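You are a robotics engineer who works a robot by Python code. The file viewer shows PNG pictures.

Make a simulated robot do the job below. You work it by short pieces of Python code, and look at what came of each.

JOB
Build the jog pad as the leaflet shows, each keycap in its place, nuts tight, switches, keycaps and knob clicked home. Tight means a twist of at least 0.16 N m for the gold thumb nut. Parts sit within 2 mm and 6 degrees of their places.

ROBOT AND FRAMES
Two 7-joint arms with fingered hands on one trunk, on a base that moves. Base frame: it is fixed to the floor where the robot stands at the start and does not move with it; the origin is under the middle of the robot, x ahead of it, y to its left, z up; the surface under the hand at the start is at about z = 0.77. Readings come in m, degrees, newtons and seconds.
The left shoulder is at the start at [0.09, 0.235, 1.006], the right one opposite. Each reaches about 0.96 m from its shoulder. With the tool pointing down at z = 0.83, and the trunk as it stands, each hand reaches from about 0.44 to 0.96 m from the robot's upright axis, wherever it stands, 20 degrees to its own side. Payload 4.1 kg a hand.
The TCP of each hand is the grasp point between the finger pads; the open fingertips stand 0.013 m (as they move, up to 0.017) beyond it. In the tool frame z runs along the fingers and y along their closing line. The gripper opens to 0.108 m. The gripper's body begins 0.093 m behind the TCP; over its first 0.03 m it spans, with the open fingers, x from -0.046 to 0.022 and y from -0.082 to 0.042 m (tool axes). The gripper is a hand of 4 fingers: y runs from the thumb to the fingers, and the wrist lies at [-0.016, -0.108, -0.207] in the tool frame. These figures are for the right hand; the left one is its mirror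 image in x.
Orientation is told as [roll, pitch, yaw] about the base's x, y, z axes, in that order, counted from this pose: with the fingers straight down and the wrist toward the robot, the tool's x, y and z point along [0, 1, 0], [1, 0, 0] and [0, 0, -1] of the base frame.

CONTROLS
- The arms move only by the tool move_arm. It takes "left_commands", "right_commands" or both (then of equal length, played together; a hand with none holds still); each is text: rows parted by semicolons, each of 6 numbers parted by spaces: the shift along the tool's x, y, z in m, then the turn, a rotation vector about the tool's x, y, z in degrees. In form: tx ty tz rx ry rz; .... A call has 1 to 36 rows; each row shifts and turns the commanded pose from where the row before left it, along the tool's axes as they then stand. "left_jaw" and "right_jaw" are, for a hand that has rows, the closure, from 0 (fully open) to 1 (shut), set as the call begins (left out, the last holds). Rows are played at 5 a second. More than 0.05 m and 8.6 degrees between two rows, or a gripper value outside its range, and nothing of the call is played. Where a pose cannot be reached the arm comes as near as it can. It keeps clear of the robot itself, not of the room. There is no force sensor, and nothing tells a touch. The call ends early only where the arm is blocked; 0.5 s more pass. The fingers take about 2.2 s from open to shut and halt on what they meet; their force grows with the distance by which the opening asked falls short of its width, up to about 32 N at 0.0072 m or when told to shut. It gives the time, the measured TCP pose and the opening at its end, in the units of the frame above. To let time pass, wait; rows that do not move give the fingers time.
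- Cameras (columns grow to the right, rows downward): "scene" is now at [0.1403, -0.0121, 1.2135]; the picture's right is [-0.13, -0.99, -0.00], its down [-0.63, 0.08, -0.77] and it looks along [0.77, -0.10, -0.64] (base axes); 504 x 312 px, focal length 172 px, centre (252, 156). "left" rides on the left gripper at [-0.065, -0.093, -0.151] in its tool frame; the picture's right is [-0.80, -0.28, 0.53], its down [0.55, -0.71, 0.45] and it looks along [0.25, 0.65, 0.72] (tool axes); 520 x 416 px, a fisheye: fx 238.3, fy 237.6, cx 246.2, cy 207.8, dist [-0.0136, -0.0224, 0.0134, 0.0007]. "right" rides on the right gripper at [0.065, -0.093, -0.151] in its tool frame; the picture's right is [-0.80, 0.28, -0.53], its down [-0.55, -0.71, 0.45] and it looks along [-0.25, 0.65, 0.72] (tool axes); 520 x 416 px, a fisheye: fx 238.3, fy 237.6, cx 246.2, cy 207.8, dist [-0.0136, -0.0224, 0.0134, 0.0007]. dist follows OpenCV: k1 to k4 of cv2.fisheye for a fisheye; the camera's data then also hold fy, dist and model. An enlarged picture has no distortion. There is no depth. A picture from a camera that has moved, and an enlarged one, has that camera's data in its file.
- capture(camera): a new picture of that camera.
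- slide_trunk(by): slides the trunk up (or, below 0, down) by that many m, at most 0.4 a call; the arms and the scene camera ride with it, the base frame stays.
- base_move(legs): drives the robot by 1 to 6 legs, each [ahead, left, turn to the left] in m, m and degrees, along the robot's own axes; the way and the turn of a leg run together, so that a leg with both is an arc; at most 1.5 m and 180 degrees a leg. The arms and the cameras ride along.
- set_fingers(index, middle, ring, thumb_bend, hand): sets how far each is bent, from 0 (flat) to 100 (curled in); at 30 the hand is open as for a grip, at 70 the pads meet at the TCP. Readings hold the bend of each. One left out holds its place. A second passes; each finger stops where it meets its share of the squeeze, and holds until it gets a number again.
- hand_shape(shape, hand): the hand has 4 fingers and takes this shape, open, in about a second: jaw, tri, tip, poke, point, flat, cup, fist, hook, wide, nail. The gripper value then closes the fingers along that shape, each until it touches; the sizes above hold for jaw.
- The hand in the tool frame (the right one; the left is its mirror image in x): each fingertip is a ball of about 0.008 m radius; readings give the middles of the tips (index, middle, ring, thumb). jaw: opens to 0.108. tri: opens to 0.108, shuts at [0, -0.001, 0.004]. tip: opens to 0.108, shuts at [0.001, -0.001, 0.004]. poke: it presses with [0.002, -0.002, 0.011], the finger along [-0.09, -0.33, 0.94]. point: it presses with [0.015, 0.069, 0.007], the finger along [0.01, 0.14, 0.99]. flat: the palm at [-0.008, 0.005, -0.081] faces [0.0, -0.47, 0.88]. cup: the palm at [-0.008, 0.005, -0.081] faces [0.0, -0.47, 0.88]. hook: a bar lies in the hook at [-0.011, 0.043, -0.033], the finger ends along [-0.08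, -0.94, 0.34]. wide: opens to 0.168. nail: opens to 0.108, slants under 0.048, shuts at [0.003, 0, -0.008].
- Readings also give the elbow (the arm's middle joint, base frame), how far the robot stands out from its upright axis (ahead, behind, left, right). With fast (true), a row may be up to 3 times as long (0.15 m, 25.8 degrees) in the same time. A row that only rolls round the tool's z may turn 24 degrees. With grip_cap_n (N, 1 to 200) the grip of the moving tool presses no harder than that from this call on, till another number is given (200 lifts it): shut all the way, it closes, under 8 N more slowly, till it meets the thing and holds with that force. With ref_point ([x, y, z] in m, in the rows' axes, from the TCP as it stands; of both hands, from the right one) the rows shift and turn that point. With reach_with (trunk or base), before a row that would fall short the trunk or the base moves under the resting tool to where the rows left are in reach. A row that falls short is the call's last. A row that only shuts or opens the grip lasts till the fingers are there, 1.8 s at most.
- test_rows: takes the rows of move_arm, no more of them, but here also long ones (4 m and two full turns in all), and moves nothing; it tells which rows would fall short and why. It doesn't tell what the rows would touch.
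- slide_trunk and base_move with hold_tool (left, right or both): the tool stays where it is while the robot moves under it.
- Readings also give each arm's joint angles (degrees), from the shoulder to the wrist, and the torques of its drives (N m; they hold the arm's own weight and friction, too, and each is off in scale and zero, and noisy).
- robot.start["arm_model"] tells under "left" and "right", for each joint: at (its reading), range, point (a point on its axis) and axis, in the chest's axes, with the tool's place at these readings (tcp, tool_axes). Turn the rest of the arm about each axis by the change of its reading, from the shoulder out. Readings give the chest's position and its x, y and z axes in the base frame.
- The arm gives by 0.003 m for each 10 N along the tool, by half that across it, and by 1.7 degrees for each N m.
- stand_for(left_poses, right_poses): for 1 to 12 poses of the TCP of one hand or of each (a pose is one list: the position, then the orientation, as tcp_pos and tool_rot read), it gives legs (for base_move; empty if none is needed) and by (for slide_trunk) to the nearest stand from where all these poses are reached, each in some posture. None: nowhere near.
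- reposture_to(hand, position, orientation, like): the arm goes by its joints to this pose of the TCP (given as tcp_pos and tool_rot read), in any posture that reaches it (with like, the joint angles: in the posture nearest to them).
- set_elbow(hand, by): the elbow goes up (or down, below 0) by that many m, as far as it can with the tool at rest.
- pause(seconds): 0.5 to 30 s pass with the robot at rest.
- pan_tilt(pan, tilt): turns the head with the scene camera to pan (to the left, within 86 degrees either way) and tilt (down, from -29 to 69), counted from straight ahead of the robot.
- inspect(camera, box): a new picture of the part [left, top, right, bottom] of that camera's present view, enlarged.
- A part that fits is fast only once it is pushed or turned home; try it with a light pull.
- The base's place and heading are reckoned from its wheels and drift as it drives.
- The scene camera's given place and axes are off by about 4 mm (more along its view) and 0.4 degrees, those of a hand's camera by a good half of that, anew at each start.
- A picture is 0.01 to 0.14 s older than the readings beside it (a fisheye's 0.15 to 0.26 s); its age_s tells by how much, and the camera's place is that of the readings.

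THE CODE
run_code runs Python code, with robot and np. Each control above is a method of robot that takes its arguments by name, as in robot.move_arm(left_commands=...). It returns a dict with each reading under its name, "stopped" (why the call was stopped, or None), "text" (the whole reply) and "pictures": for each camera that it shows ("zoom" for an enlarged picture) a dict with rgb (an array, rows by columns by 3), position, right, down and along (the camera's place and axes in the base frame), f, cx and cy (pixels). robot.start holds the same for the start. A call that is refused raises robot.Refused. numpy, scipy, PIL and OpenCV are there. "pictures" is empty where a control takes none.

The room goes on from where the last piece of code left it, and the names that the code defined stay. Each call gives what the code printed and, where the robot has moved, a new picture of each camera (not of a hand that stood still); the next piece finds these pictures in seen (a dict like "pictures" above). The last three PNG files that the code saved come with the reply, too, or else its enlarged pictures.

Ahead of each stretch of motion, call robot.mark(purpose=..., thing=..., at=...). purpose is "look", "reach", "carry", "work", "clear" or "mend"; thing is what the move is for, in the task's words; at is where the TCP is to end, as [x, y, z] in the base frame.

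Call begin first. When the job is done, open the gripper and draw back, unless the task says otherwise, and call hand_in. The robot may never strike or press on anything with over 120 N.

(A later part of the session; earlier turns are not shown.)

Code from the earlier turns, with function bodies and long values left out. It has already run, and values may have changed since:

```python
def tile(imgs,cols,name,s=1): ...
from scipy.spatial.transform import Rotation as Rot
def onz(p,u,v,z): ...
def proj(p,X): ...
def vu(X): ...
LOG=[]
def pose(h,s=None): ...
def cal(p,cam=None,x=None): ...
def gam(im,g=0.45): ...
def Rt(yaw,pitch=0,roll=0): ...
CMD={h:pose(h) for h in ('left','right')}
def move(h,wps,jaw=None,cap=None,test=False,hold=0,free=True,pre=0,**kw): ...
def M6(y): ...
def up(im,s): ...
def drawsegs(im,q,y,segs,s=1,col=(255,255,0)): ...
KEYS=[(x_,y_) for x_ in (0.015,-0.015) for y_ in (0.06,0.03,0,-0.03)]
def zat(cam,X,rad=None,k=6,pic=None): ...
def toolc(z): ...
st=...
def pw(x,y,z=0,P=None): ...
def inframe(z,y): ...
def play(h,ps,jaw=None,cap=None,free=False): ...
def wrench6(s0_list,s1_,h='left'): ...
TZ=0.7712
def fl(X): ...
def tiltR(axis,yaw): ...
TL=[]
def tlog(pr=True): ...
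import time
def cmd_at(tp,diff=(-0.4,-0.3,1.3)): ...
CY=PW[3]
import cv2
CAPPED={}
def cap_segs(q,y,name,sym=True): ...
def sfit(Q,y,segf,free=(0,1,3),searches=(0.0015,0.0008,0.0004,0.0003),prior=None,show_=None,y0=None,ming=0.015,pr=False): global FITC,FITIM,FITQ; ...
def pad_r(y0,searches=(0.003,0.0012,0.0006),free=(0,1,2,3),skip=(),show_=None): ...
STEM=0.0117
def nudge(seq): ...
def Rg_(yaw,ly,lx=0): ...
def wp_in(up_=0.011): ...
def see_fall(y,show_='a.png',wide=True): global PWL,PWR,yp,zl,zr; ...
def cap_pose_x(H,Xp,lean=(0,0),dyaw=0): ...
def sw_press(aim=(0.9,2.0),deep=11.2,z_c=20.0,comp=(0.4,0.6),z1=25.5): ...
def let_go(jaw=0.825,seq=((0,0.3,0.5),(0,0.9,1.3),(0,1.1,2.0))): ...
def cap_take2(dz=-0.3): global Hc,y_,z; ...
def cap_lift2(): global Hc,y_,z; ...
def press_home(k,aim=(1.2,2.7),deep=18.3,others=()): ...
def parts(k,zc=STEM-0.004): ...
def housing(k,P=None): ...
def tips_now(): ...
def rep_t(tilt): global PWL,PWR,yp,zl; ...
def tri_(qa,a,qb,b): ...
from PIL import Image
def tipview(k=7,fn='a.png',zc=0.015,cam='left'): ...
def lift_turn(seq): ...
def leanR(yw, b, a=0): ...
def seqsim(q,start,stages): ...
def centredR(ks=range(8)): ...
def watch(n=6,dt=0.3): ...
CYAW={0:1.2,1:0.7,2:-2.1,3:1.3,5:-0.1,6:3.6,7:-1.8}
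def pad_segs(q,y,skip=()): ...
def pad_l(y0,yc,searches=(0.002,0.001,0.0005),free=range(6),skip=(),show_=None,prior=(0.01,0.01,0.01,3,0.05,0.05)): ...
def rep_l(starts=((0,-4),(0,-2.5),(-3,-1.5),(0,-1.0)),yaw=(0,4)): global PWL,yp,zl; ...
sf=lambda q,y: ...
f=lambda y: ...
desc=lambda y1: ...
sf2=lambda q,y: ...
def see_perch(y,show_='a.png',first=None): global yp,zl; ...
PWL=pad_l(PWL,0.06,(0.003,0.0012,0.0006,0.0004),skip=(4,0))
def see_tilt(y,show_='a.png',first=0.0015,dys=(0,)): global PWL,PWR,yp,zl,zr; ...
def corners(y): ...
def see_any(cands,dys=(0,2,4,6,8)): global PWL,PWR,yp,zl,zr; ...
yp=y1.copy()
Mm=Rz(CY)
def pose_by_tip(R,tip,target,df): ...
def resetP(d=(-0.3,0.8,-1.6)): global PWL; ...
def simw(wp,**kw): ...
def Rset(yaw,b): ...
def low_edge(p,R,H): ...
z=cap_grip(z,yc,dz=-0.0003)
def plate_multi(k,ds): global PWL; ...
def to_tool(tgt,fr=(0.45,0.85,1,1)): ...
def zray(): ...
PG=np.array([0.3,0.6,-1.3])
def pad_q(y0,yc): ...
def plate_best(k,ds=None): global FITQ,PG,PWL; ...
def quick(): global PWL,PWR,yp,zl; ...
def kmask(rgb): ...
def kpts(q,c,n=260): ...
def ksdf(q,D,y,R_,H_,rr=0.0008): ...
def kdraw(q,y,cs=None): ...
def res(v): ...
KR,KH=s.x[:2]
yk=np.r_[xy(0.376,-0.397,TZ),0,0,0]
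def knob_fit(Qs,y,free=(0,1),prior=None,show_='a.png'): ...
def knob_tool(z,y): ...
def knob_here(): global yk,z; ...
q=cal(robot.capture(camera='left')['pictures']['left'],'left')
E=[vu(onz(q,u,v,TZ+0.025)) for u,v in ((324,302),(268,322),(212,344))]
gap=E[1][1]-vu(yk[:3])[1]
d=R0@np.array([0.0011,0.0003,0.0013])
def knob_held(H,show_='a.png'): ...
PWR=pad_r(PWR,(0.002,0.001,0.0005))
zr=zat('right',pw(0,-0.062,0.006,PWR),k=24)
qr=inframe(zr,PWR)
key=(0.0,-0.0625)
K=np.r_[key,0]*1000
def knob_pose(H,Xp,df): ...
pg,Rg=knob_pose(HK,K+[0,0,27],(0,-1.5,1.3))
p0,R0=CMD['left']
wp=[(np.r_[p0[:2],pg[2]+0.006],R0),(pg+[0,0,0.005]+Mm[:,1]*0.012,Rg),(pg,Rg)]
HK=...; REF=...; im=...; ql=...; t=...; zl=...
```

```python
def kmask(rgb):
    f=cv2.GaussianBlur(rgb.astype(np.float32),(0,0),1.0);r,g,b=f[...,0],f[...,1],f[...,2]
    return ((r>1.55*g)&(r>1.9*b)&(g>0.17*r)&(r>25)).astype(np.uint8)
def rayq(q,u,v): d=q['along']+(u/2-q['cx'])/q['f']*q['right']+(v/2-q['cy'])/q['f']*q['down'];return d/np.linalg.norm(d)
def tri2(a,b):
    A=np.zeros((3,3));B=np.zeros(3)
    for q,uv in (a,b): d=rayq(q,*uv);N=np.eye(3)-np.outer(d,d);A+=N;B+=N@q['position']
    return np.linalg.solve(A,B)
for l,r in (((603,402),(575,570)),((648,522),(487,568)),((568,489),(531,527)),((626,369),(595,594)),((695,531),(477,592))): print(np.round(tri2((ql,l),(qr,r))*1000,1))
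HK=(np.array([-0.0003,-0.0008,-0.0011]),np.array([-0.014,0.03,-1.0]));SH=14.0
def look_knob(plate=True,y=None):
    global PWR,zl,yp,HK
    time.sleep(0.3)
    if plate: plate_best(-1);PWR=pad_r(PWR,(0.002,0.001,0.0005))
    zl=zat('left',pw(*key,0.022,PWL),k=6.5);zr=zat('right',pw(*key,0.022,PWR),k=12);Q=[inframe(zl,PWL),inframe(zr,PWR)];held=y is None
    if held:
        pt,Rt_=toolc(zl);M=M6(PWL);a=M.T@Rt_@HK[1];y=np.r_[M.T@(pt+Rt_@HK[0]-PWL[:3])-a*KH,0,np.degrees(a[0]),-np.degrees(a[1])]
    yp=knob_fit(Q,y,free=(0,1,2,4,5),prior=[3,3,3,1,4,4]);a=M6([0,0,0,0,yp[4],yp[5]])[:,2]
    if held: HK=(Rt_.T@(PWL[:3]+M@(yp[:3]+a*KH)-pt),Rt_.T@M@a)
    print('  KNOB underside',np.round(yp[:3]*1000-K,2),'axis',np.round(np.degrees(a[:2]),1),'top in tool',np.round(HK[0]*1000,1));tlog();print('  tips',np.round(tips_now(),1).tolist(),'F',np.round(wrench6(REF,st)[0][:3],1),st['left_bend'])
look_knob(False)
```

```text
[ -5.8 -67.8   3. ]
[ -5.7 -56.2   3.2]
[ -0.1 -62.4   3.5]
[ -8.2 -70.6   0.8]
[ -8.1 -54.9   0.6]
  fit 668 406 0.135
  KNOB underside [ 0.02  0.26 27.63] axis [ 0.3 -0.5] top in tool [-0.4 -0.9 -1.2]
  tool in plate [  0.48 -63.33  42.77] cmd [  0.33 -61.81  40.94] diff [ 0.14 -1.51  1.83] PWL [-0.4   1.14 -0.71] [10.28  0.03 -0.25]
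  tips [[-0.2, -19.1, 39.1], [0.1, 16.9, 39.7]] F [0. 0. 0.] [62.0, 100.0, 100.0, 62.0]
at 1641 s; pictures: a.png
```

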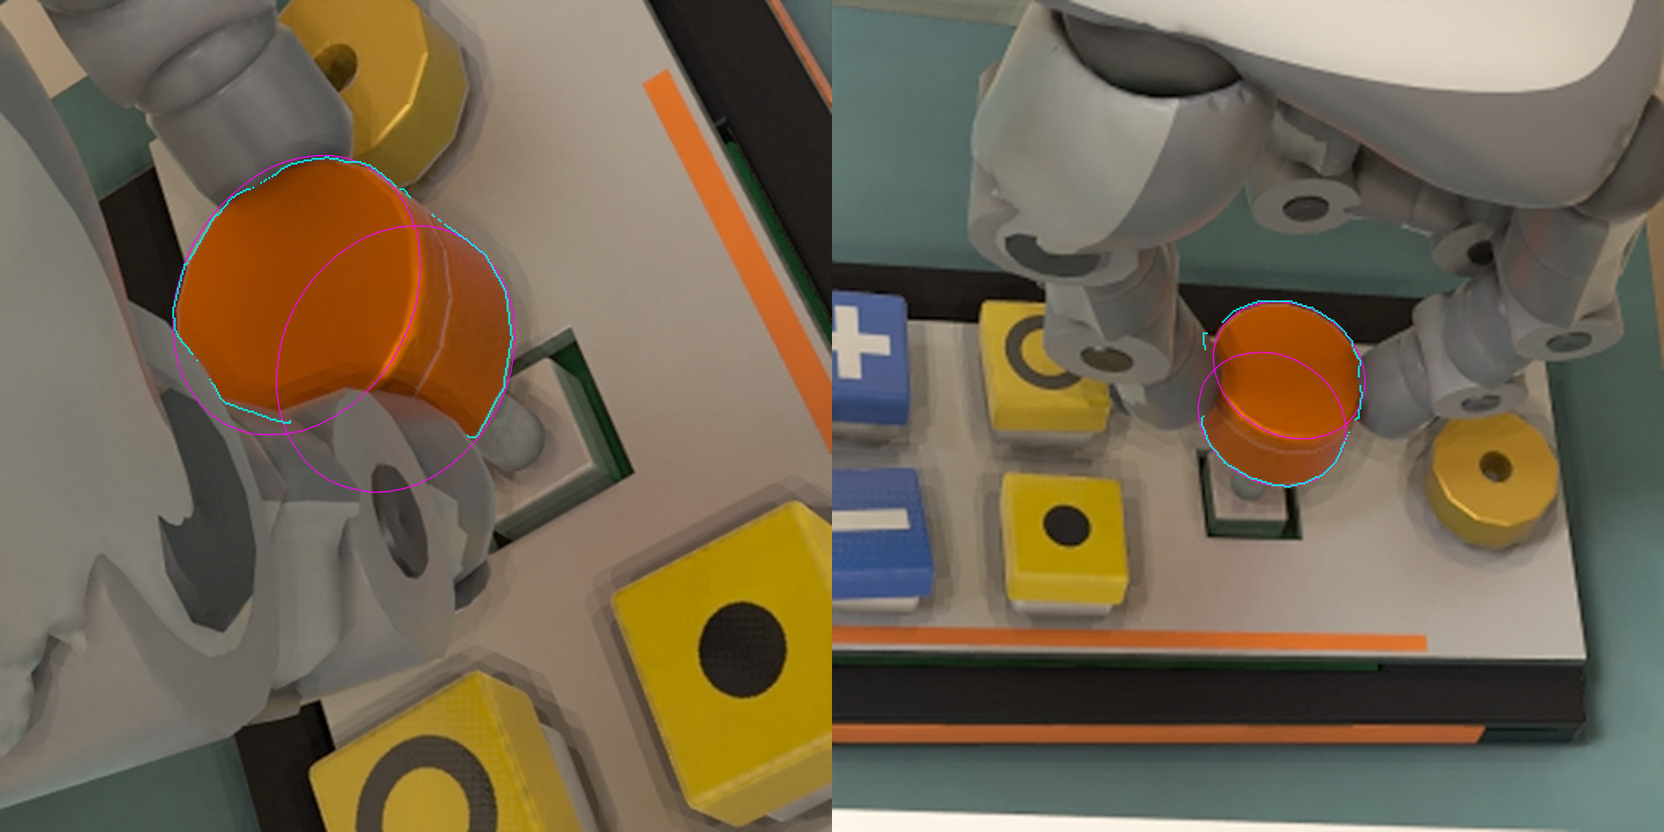

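```python
key=(0.0,-0.0621);K=np.r_[key,0]*1000
def knob_to(seq):
    f0=yp[:3]*1000-K;return nudge([np.array(d,float)-f0 for d in seq])
knob_to([(0.1,0.1,24.5),(0.15,0.2,20.5),(0.15,0.2,18),(0.15,0.2,17.3)]); look_knob()
```

```text
t 1642.4 stopped None base [0.2738, -0.2487, -45.2] chest [0.28, -0.2509, 1.1954]
left [0.9667, -0.6126, 0.8201] vu [ 0.4013 -0.6684  0.8201] [-0.7, -1.5, -79.9] w 0.0207 q [53.1, 51.3, -62.8, 87.9, 63.2, -42.4, 14.9]
  rows 4 err mm [-1.5 -1.3  1.5] deg [ 0.2  -0.07 -0.07] [62.0, 100.0, 100.0, 62.0]
  plate (1020, 904, 0.047) 8 22 s
  fit 658 446 0.101
  KNOB underside [-0.43 -0.36 17.11] axis [0.1 0.1] top in tool [-0.2 -0.7 -0.7]
  tool in plate [ -0.18 -63.14  32.7 ] cmd [  0.46 -61.47  30.61] diff [-0.64 -1.67  2.09] PWL [ 0.27  0.92 -1.  ] [10.21 -0.01 -0.18]
  tips [[-0.8, -19.3, 29.1], [-0.6, 16.7, 29.6]] F [ 0.2 -0.9  0.3] [62.0, 100.0, 100.0, 62.0]
at 1642 s; pictures: scene, left, a.png
```

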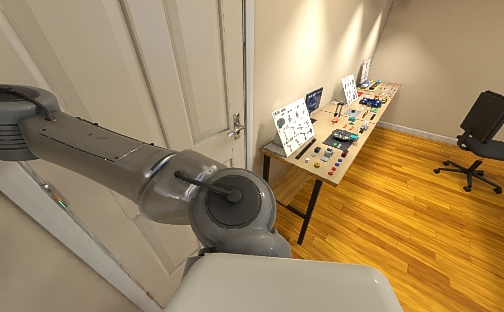

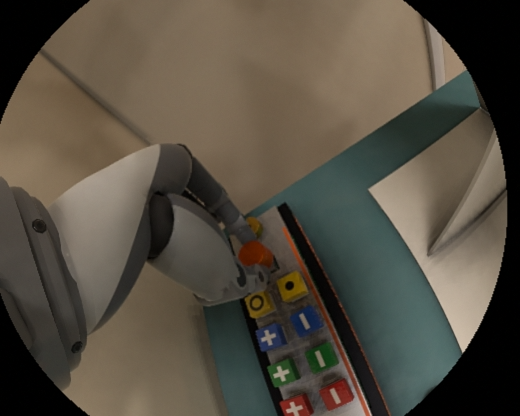

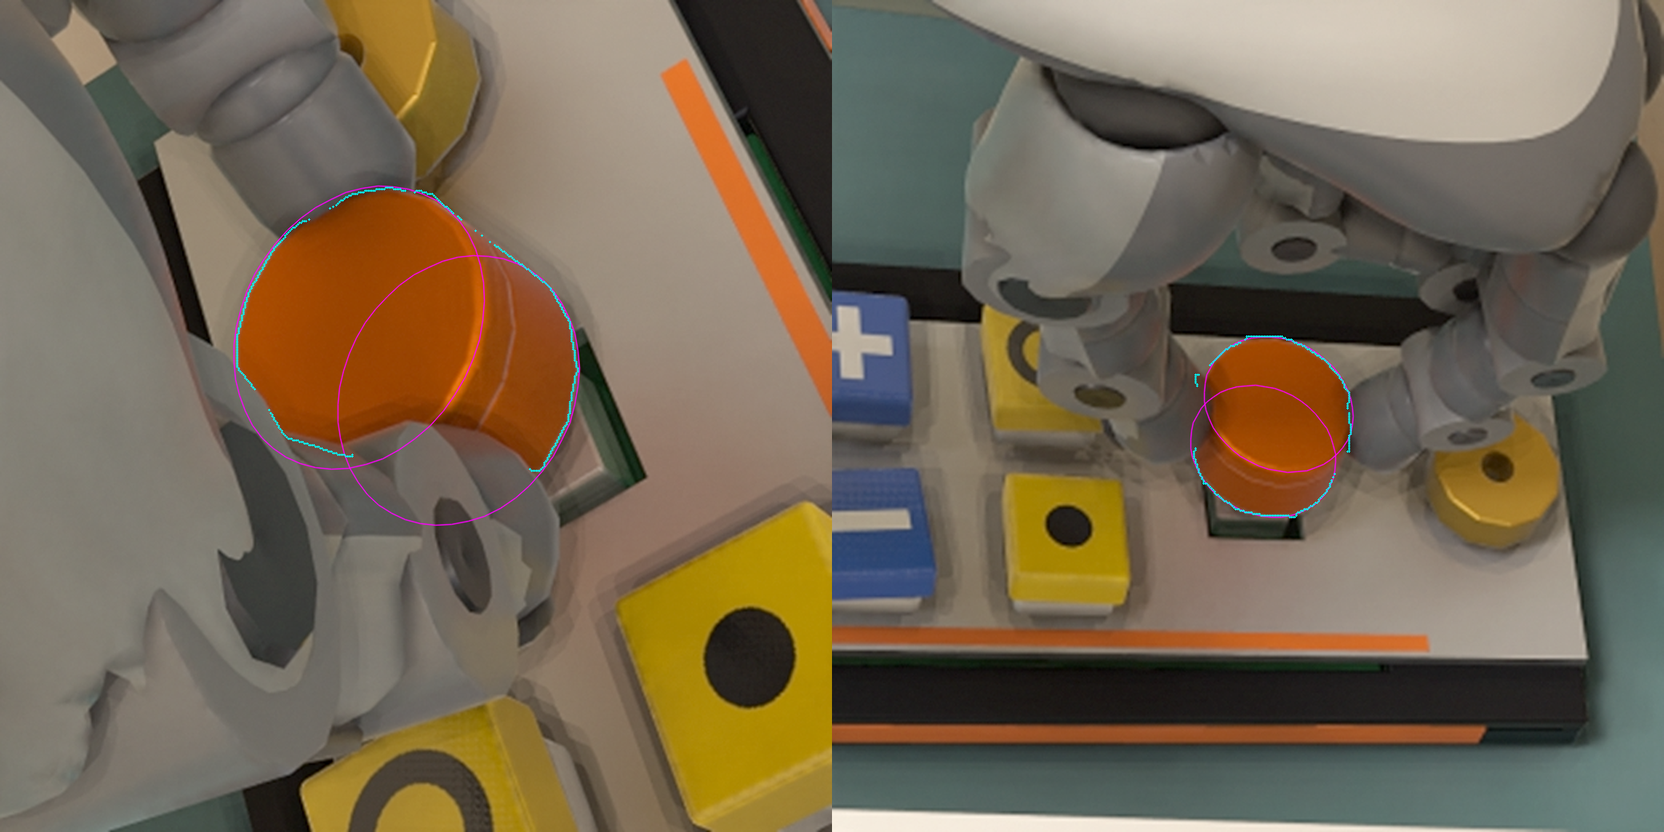

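```python
knob_to([(0,0.1,16),(0.05,0.1,14.3),(0.05,0.1,12.3),(0.05,0.1,10.5)]);look_knob()
```

```text
t 1643.7 stopped None base [0.2738, -0.2487, -45.2] chest [0.2803, -0.2513, 1.1942]
left [0.9683, -0.6131, 0.8122] vu [ 0.4028 -0.6691  0.8122] [-0.7, -1.5, -79.9] w 0.0207 q [53.5, 51.3, -64.1, 87.3, 63.5, -41.3, 15.0]
  rows 4 err mm [-0.3 -2.4  0.2] deg [ 0.2  -0.07 -0.07] [62.0, 100.0, 100.0, 62.0]
  plate (992, 904, 0.045) 7 22 s
  fit 654 464 0.102
  KNOB underside [ 0.52 -0.27 10.34] axis [ 1.  -0.7] top in tool [-0.  -0.5 -0.6]
  tool in plate [  0.83 -63.1   26.08] cmd [  0.95 -61.01  24.  ] diff [-0.11 -2.09  2.08] PWL [-0.83  1.28 -0.84] [10.32  0.08  0.06]
  tips [[0.2, -19.3, 22.5], [0.4, 16.7, 22.9]] F [0.3 0.1 1. ] [62.0, 100.0, 100.0, 62.0]
at 1644 s; pictures: scene, left, a.png
```

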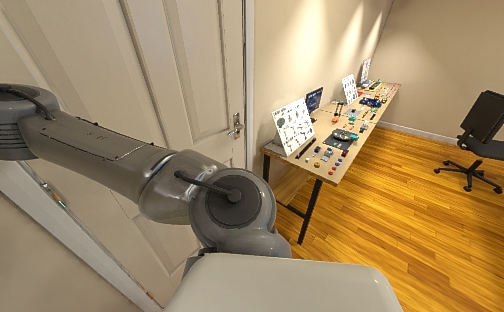

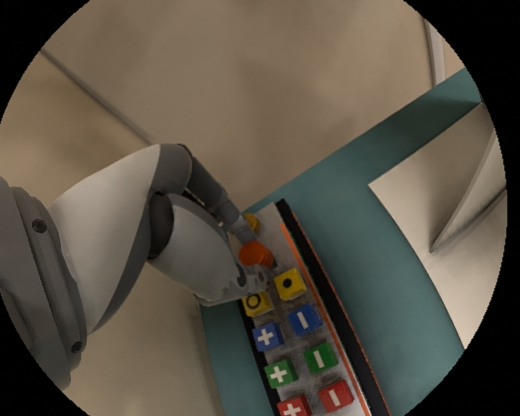

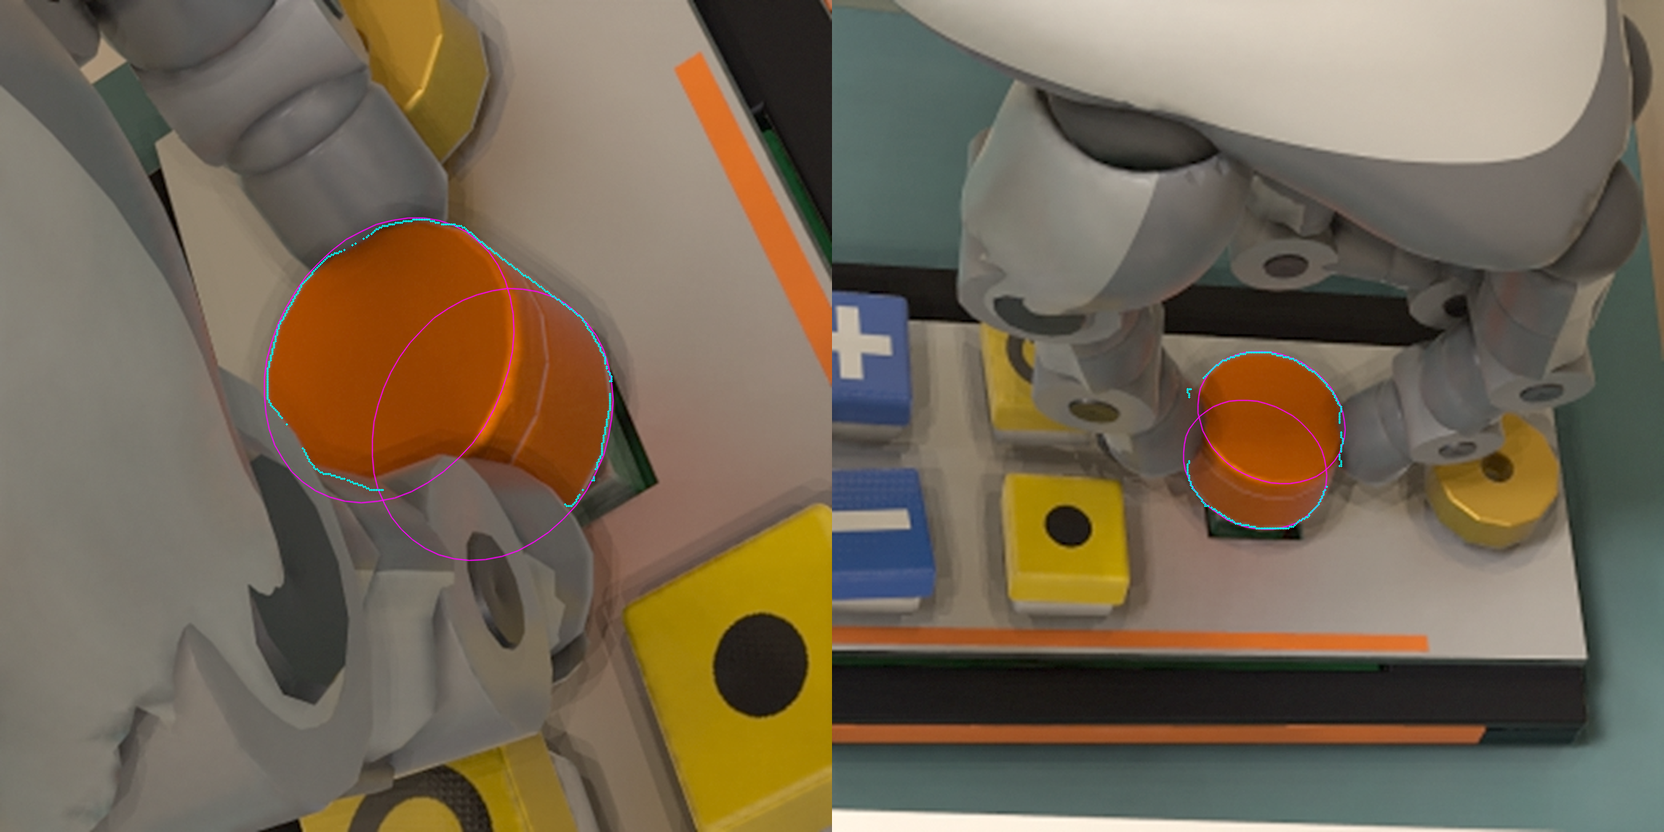

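```python
knob_to([(0.2,-0.1,8.7),(0.05,0,6.8),(0.05,0,5.2),(0.05,0,4.6)]);look_knob()
```

```text
t 1645.0 stopped None base [0.2738, -0.2487, -45.2] chest [0.2792, -0.2499, 1.1938]
left [0.9677, -0.6126, 0.8104] vu [ 0.4023 -0.6685  0.8104] [-0.6, -1.5, -79.9] w 0.0219 q [53.4, 51.0, -64.2, 86.9, 63.4, -41.2, 14.8]
  rows 4 err mm [-0.4 -2.   4.1] deg [ 0.22 -0.17 -0.07] [62.0, 100.0, 100.0, 62.0]
  plate (987, 901, 0.051) 7 22 s
  fit 631 407 0.116
  KNOB underside [0.13 0.05 8.63] axis [-0.6 -4. ] top in tool [-0.3  0.1 -1.1]
  tool in plate [  0.22 -63.09  23.76] cmd [  0.48 -60.75  18.26] diff [-0.25 -2.34  5.51] PWL [-0.35  1.23 -3.38] [10.17  0.1  -0.07]
  tips [[-0.4, -19.3, 20.1], [0.6, 16.1, 21.8]] F [2.  0.4 8.2] [62.0, 100.0, 100.0, 62.0]
at 1645 s; pictures: scene, a.png
```

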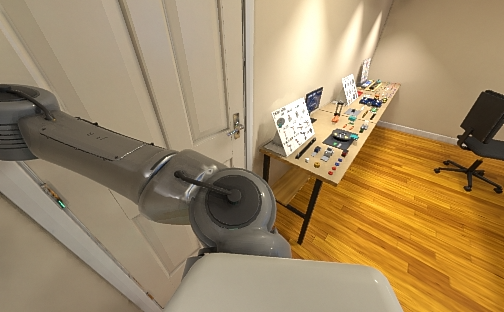

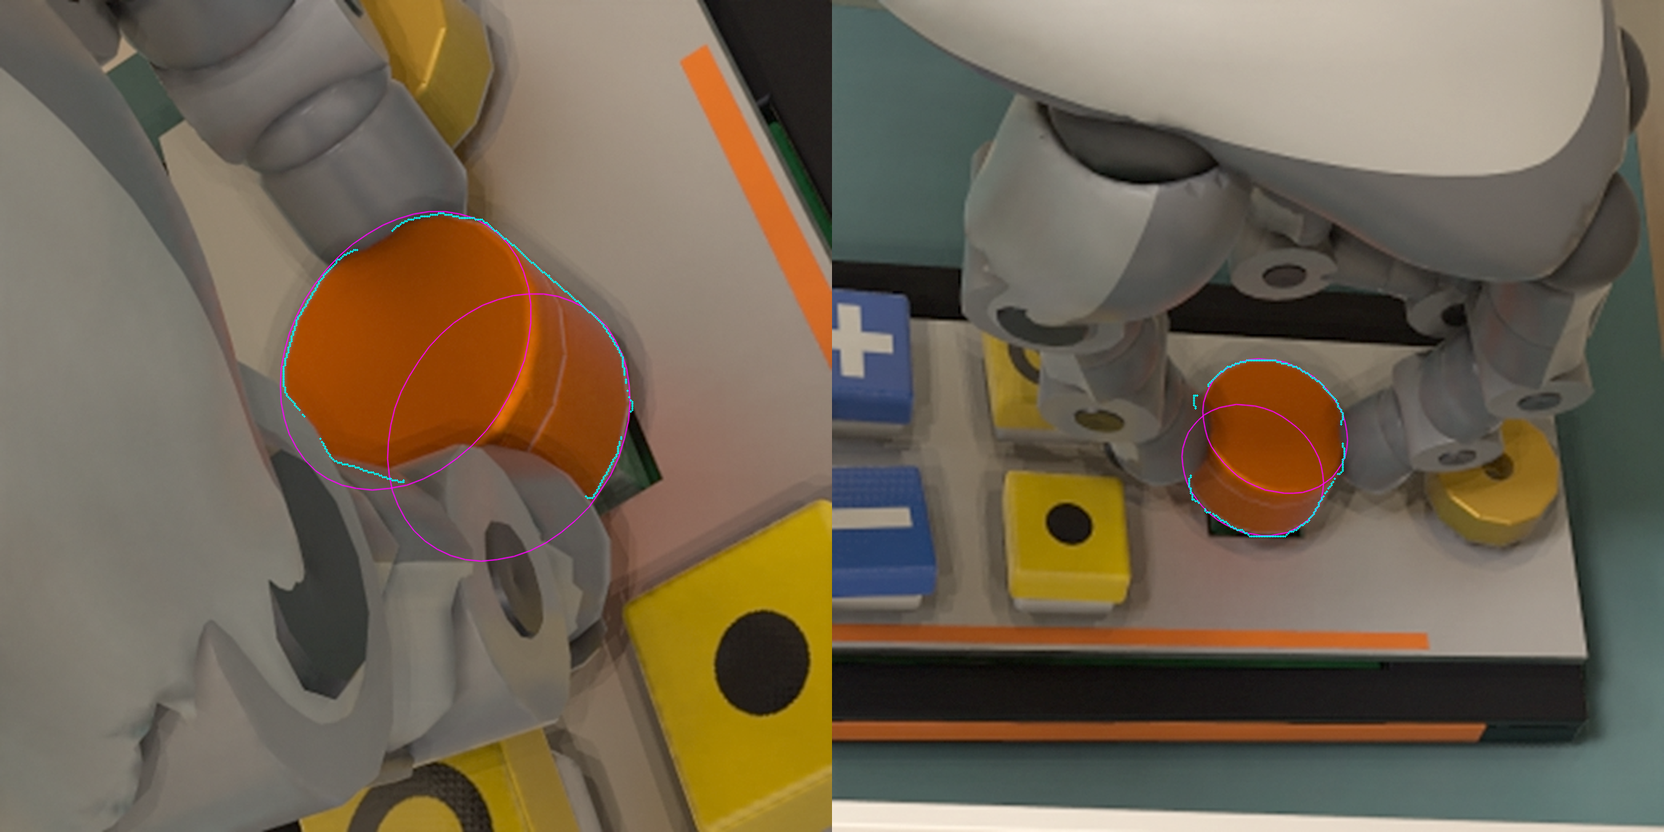

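```python
def knob_turn(seq,**kw):
    """(shift mm, lean toward +y in degrees) about the knob's middle"""
    t=TL[-1];p0,R0=CMD['left'];Xc=p0+Mm@(t['yp'][:3]+[0,0,0.006]-t['tp']);ps=[]
    for d,a in seq: D=tiltR((0,a),CY);ps.append((Xc+D@(p0-Xc)+Mm@np.array(d,float)/1000,D@R0))
    return play('left',ps,**kw)
robot.mark(purpose='work',thing='knob',at=fl(pw(*key,0.020)))
knob_turn([((0,0.1,0.7),1.2),((0,0.2,1.2),2.5),((0,0.2,1.2),2.5),((0,0.2,1.2),2.5)],jaw=1.0,cap=15);look_knob();print(np.round(np.array(st['left_fingertips'])[[0,3]]*1000,1).tolist())
```

```text
t 1646.3 stopped None base [0.2738, -0.2487, -45.2] chest [0.2806, -0.2512, 1.1942]
left [0.968, -0.6118, 0.8112] vu [ 0.4027 -0.6678  0.8112] [-0.4, -4.2, -80.0] w 0.0211 q [51.6, 51.8, -63.2, 88.5, 60.9, -38.7, 15.9]
  rows 4 err mm [ 0.  -1.8  3.7] deg [ 0.06 -0.4  -0.14] [62.0, 100.0, 100.0, 63.0]
  plate (990, 897, 0.041) 8 22 s
  fit 607 425 0.094
  KNOB underside [ 0.21 -0.24  9.07] axis [-0.8 -1.1] top in tool [-0.1  0.2 -1.1]
  tool in plate [  0.08 -62.5   24.23] cmd [  0.48 -60.15  19.49] diff [-0.39 -2.35  4.74] PWL [-0.09  2.05 -1.22] [10.3   0.07 -0.03]
  tips [[0.5, -18.1, 21.8], [0.2, 15.3, 21.5]] F [-0.9 -1.2  4.9] [62.0, 100.0, 100.0, 63.0]
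[[0.5, 17.5, 3.7], [0.1, -15.9, 1.6]]
at 1646 s; pictures: scene, a.png
```

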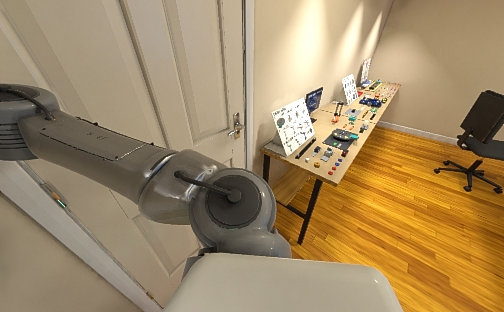

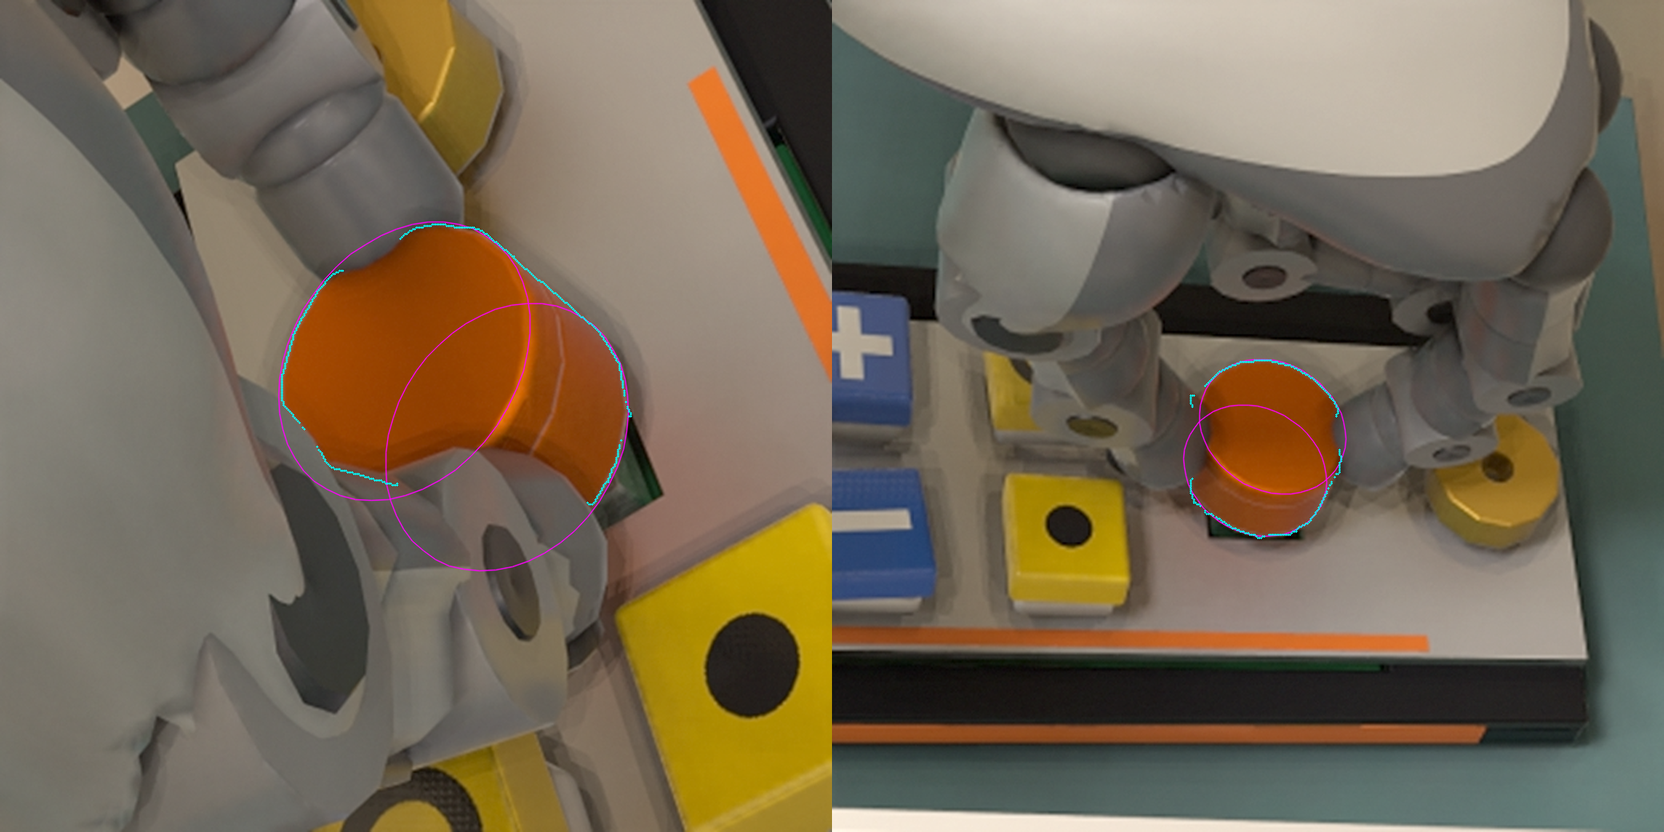

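```python
knob_turn([((0.1,0.2,-1.7),0.6),((0.2,0.4,-3.4),1.2),((0.3,0.6,-5),1.8),((0.3,0.6,-5),1.8)]); look_knob(); print(np.round(np.array(st['left_fingertips'])[[0,3]]*1000,1).tolist())
```

```text
t 1647.6 stopped None base [0.2738, -0.2487, -45.2] chest [0.2786, -0.2488, 1.1933]
left [0.9682, -0.6114, 0.8109] vu [ 0.403  -0.6674  0.8109] [-0.6, -6.0, -79.7] w 0.0223 q [50.4, 51.9, -62.5, 88.7, 59.6, -36.8, 16.3]
  rows 4 err mm [ 0.1 -2.4  8.4] deg [ 0.02 -0.2   0.15] [62.0, 100.0, 100.0, 62.0]
  plate (1021, 932, 0.043) 8 23 s
  fit 592 380 0.108
  KNOB underside [ 0.18 -0.14  9.26] axis [-2.1 -1.3] top in tool [-0.7  0.8 -1.5]
  tool in plate [  0.29 -61.97  23.98] cmd [  0.78 -59.26  14.49] diff [-0.49 -2.71  9.49] PWL [ 0.34  1.18 -0.9 ] [10.26  0.01  0.01]
  tips [[-0.7, -18.3, 21.7], [0.4, 15.8, 20.8]] F [ 0.5 -0.7 13.8] [62.0, 100.0, 100.0, 62.0]
[[-1.0, 18.1, 4.2], [0.1, -15.9, 1.6]]
at 1648 s; pictures: scene, a.png
```

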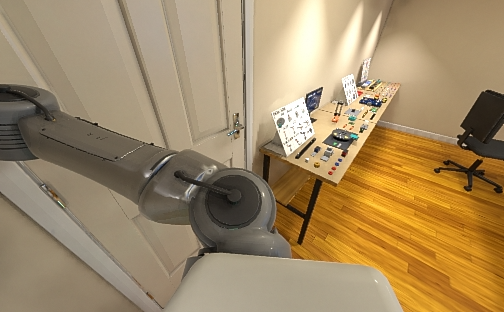

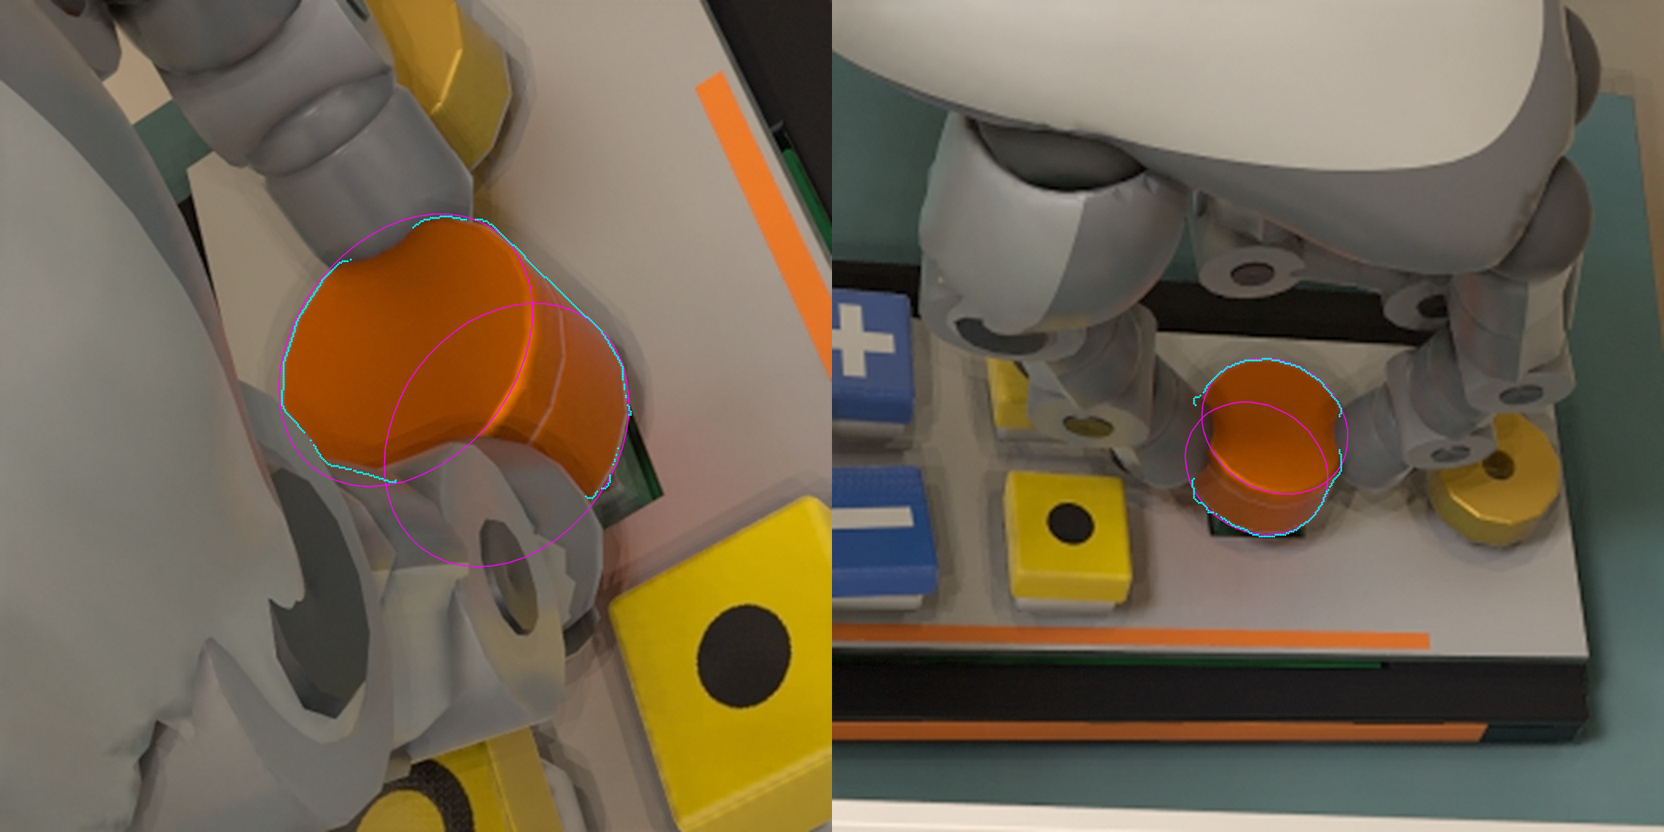

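```python
knob_turn([((0.3,0.2,-1.7),0.5),((0.5,0.4,-3.4),1.0),((0.7,0.6,-5),1.5),((0.7,0.6,-5),1.5)]); look_knob(); print(np.round(np.array(st['left_fingertips'])[[0,3]]*1000,1).tolist())
```

```text
t 1648.9 stopped None base [0.2738, -0.2487, -45.2] chest [0.2795, -0.2504, 1.1932]
left [0.9675, -0.6097, 0.8002] vu [ 0.4025 -0.6656  0.8002] [-1.0, -7.6, -79.5] w 0.0211 q [48.6, 51.9, -61.9, 88.6, 58.4, -34.3, 16.3]
  rows 4 err mm [-1.2 -1.6  2.7] deg [-0.15  0.17  0.3 ] [61.0, 100.0, 100.0, 63.0]
  plate (1035, 936, 0.054) 20 25 s
  fit 628 367 0.130
  KNOB underside [ 0.72 -0.74  2.96] axis [-1.   1.1] top in tool [-0.1  2.4 -4.7]
  tool in plate [  0.5  -60.75  14.22] cmd [  1.48 -58.43   9.48] diff [-0.98 -2.32  4.73] PWL [-0.6   0.65  0.32] [10.22  0.14 -0.22]
  tips [[-0.1, -17.0, 12.5], [1.0, 15.9, 10.5]] F [ 0.9 -2.4  4.3] [61.0, 100.0, 100.0, 63.0]
[[-0.6, 18.0, 4.1], [0.6, -14.9, 1.8]]
at 1649 s; pictures: scene, left, a.png
```

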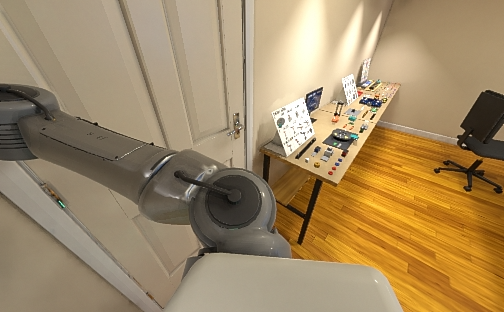

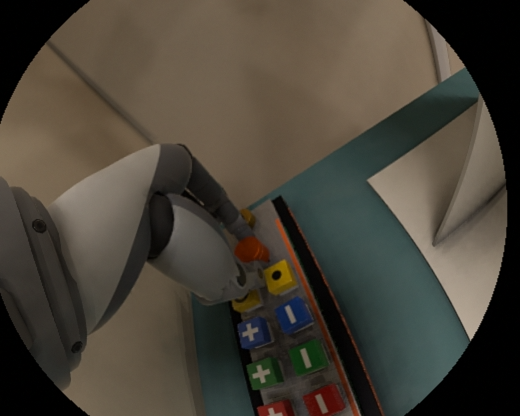

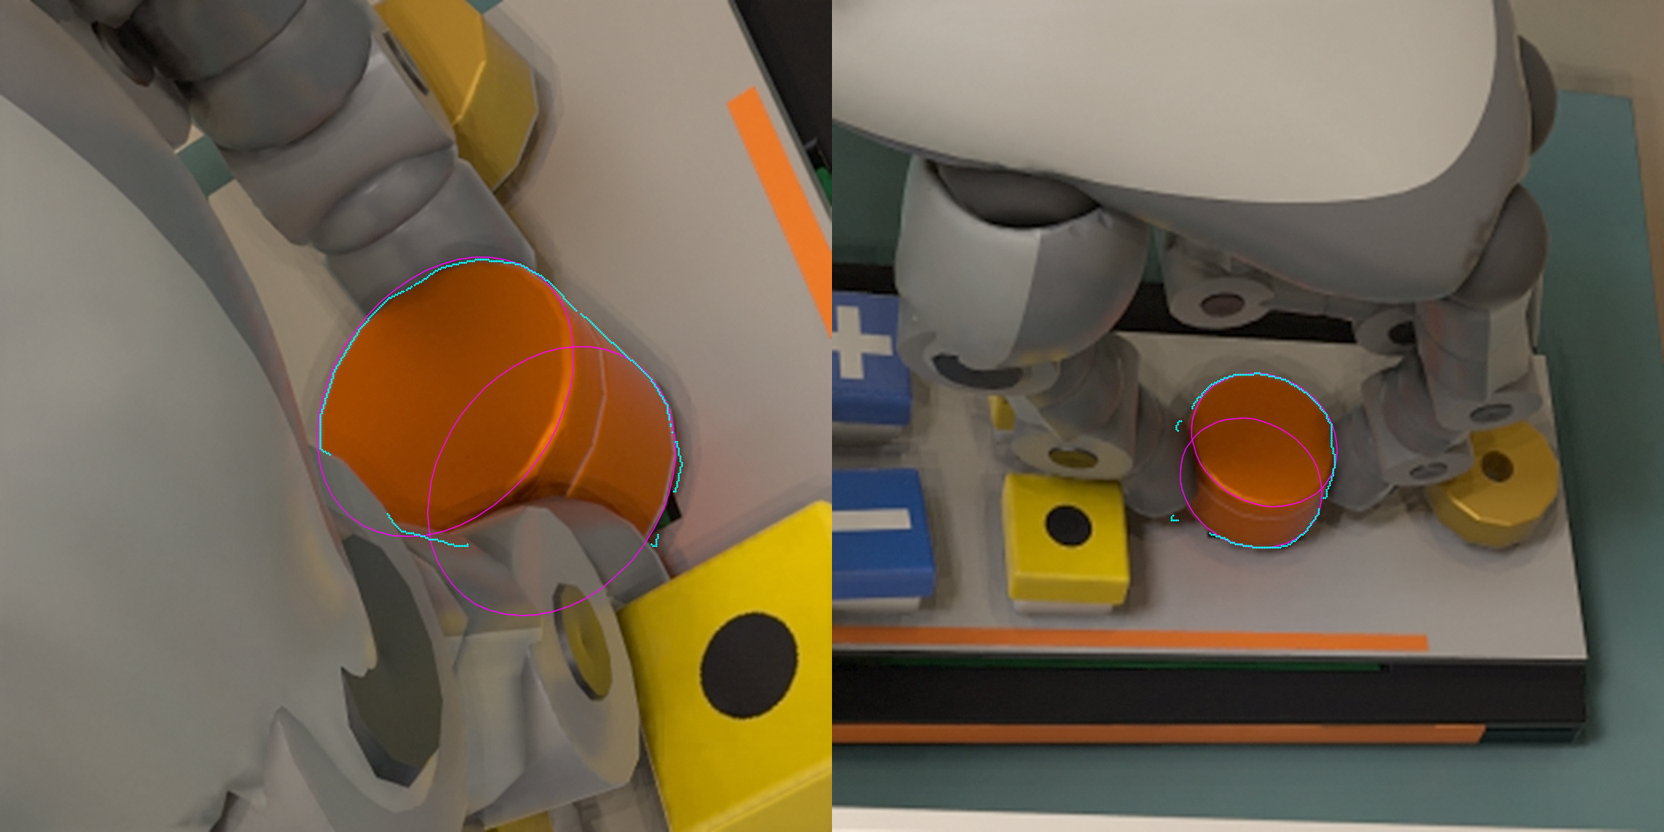

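```python
p0,R0=CMD['left'];play('left',[(p0,R0)]*2,cap=1.5)
knob_turn([((0,-0.2,2),-0.5),((-0.2,-0.6,4.3),-1.5),((-0.4,-1,6.6),-2.5),((-0.5,-1.2,8.5),-3)]); ya=np.r_[key[0],key[1],0.0035,0,0,0]; look_knob(y=ya); print(np.round(np.array(st['left_fingertips'])[[0,3]]*1000,1).tolist())
```

```text
t 1649.8 stopped None base [0.2738, -0.2487, -45.2] chest [0.2796, -0.2504, 1.1933]
left [0.9675, -0.6098, 0.8002] vu [ 0.4025 -0.6657  0.8002] [-1.0, -7.7, -79.6] w 0.0219 q [48.5, 51.9, -61.8, 88.6, 58.4, -34.3, 16.3]
  rows 2 err mm [-1.2 -1.7  2.7] deg [-0.25  0.15  0.2 ] [60.0, 99.0, 100.0, 62.0]
t 1651.0 stopped None base [0.2738, -0.2487, -45.2] chest [0.2811, -0.2508, 1.1933]
left [0.9676, -0.6106, 0.8052] vu [ 0.4025 -0.6665  0.8052] [-1.0, -4.6, -79.6] w 0.0213 q [50.8, 51.7, -62.8, 88.3, 60.6, -37.9, 16.0]
  rows 4 err mm [-0.8 -1.  -0.9] deg [-0.15  0.17  0.21] [60.0, 95.0, 97.0, 62.0]
  plate (994, 862, 0.045) 14 23 s
  fit 648 387 0.120
  KNOB underside [ 0.74 -0.42  3.24] axis [-0.1 -0.7] top in tool [-0.1  2.4 -4.7]
  tool in plate [  0.58 -61.65  18.17] cmd [  0.98 -59.91  18.09] diff [-0.4  -1.74  0.08] PWL [ 0.04  1.88 -0.28] [10.24  0.01 -0.01]
  tips [[0.3, -20.1, 15.4], [1.1, 18.5, 13.7]] F [ 1.5 -3.4 -5.2] [60.0, 95.0, 97.0, 62.0]
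[[-0.3, 20.3, 4.4], [0.6, -18.3, 3.0]]
at 1651 s; pictures: scene, left, a.png
```

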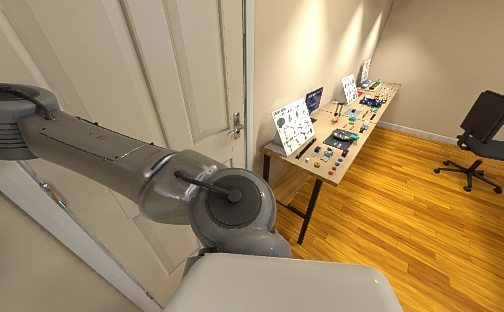

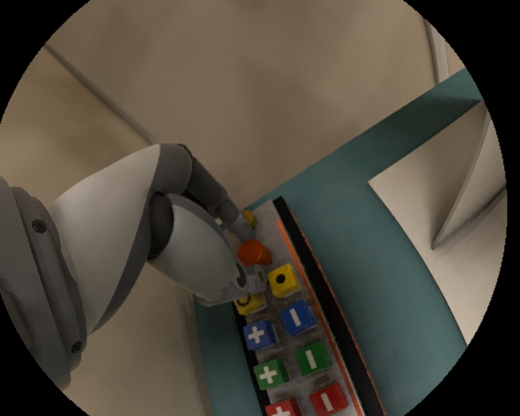

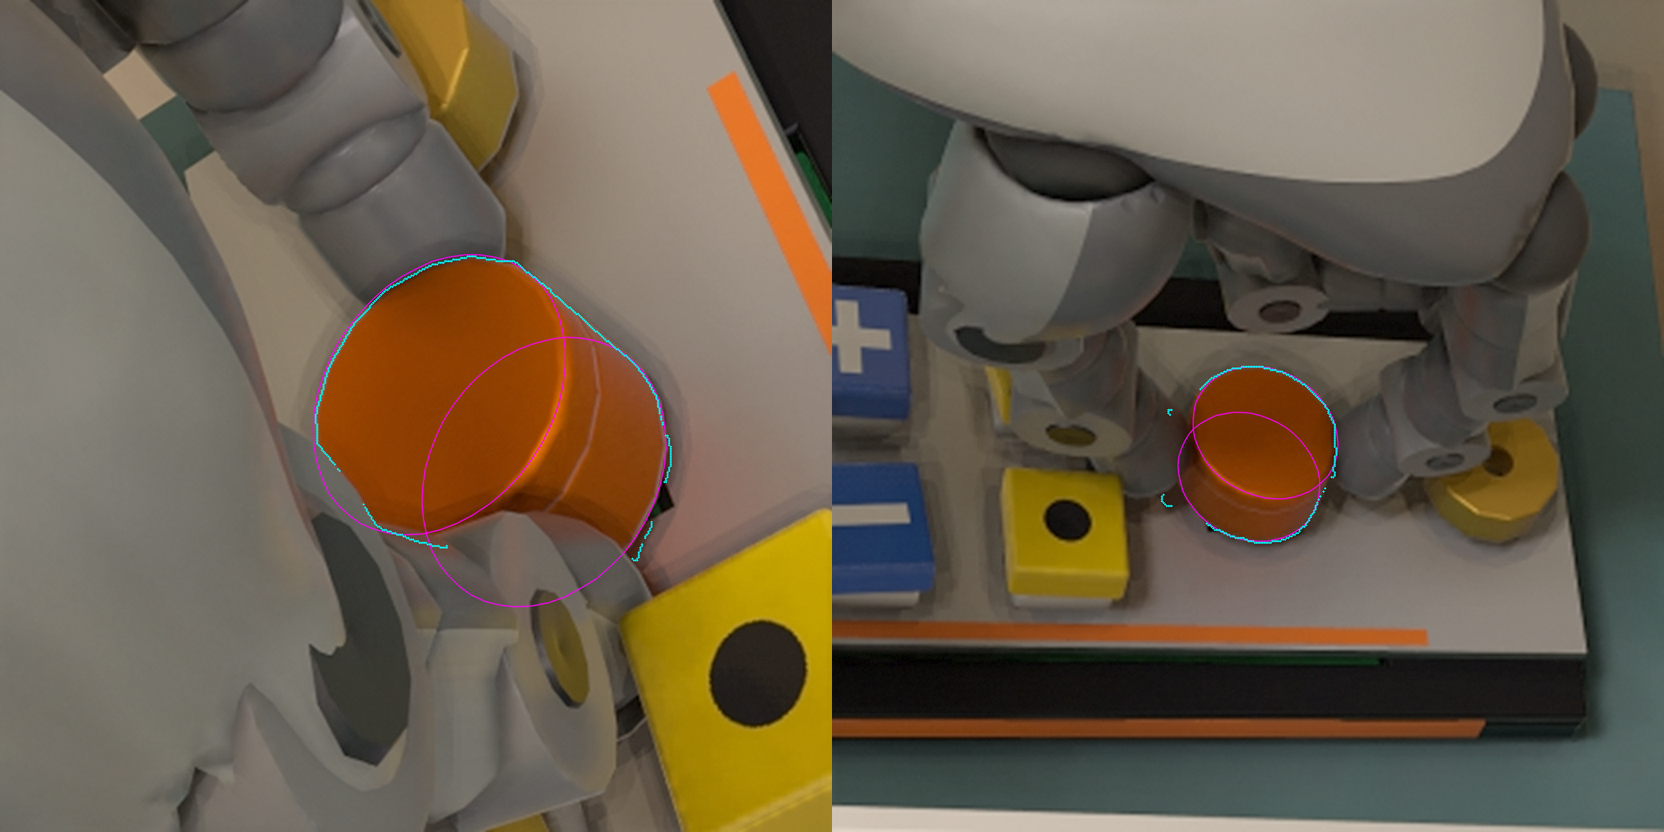

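```python
robot.mark(purpose='clear',thing='knob',at=fl(pw(*key,0.05)));p0,R0=CMD['left']
play('left',[(p0+Mm@np.array(d)/1000,R0) for d in ((-0.6,-0.2,2),(-1,-0.4,5.5),(-1,-0.4,11),(-1,-0.4,19),(-1,-0.4,26),(-1,-0.4,29))],jaw=0.765,cap=1.5);time.sleep(0.4)
look_knob(y=ya);ims=[]
for k in (3,7,2,6):
    kk=KEYS[k];z_=zat('left',pw(*kk,0.008,PWL),k=9);q=inframe(z_,PWL);y=sfit([q],[*kk,STEM-0.004,CYAW.get(k,0),0,0],lambda q,y:cap_segs(q,y,CAPPED[k]),free=(0,1,3),searches=(0.0008,0.0005,0.0003),show_='keep');ims.append(FITIM[0]);print(k,CAPPED[k],np.round((y[:2]-kk)*1000,2),'yaw %.1f (was %.1f)'%(y[3],CYAW.get(k,0)),FITQ)
tile(ims,2,'b.png',0.5); centredR()
```

```text
t 1652.5 stopped None base [0.2738, -0.2487, -45.2] chest [0.2807, -0.2501, 1.1925]
left [0.9681, -0.612, 0.8365] vu [ 0.4028 -0.668   0.8365] [-0.9, -4.7, -79.7] w 0.025 q [52.4, 53.4, -61.9, 90.9, 61.7, -40.4, 17.0]
  rows 6 err mm [ 0.6 -1.8  1.4] deg [-0.23  0.06  0.12] [59.0, 93.0, 95.0, 60.0]
  plate (1104, 905, 0.057) 10 23 s
  fit 672 459 0.108
  KNOB underside [ 0.61 -0.24  3.19] axis [ 0.6 -1.9] top in tool [-0.1  2.4 -4.7]
  tool in plate [ -0.86 -61.95  47.24] cmd [ -0.02 -60.31  47.09] diff [-0.84 -1.63  0.15] PWL [-0.24  0.59  1.66] [10.27  0.1  -0.01]
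  tips [[-1.6, -21.9, 43.6], [0.1, 20.6, 42.8]] F [-0.1 -2.1 -1.1] [59.0, 93.0, 95.0, 60.0]
3 yring [ 0.53 -0.48] yaw 6.9 (was 1.3) (94, 54, 0.116)
7 ydot [-0.01  0.04] yaw -1.8 (was -1.8) (80, 80, 0.024)
2 bluep [-0.01  0.01] yaw -2.0 (was -2.1) (96, 96, 0.021)
6 bluem [0.01 0.03] yaw 3.7 (was 3.6) (90, 90, 0.033)
0 redp [0.09 0.04] yaw 1.5 (84, 82, 0.034)
1 greenp [ 0.05 -0.01] yaw 0.8 (96, 96, 0.037)
2 bluep [-0.01 -0.07] yaw -2.1 (96, 94, 0.044)
3 yring [ 0.52 -0.19] yaw 8.6 (60, 41, 0.048)
4 redm [ 0. -0.] yaw 3.9 (90, 90, 0.04)
5 greenm [0.01 0.04] yaw -0.0 (90, 90, 0.032)
6 bluem [-0.02  0.02] yaw 3.7 (90, 88, 0.041)
7 ydot [-0.07 -0.04] yaw -1.9 (80, 78, 0.037)
at 1653 s; pictures: scene, left, a.png, b.png
```

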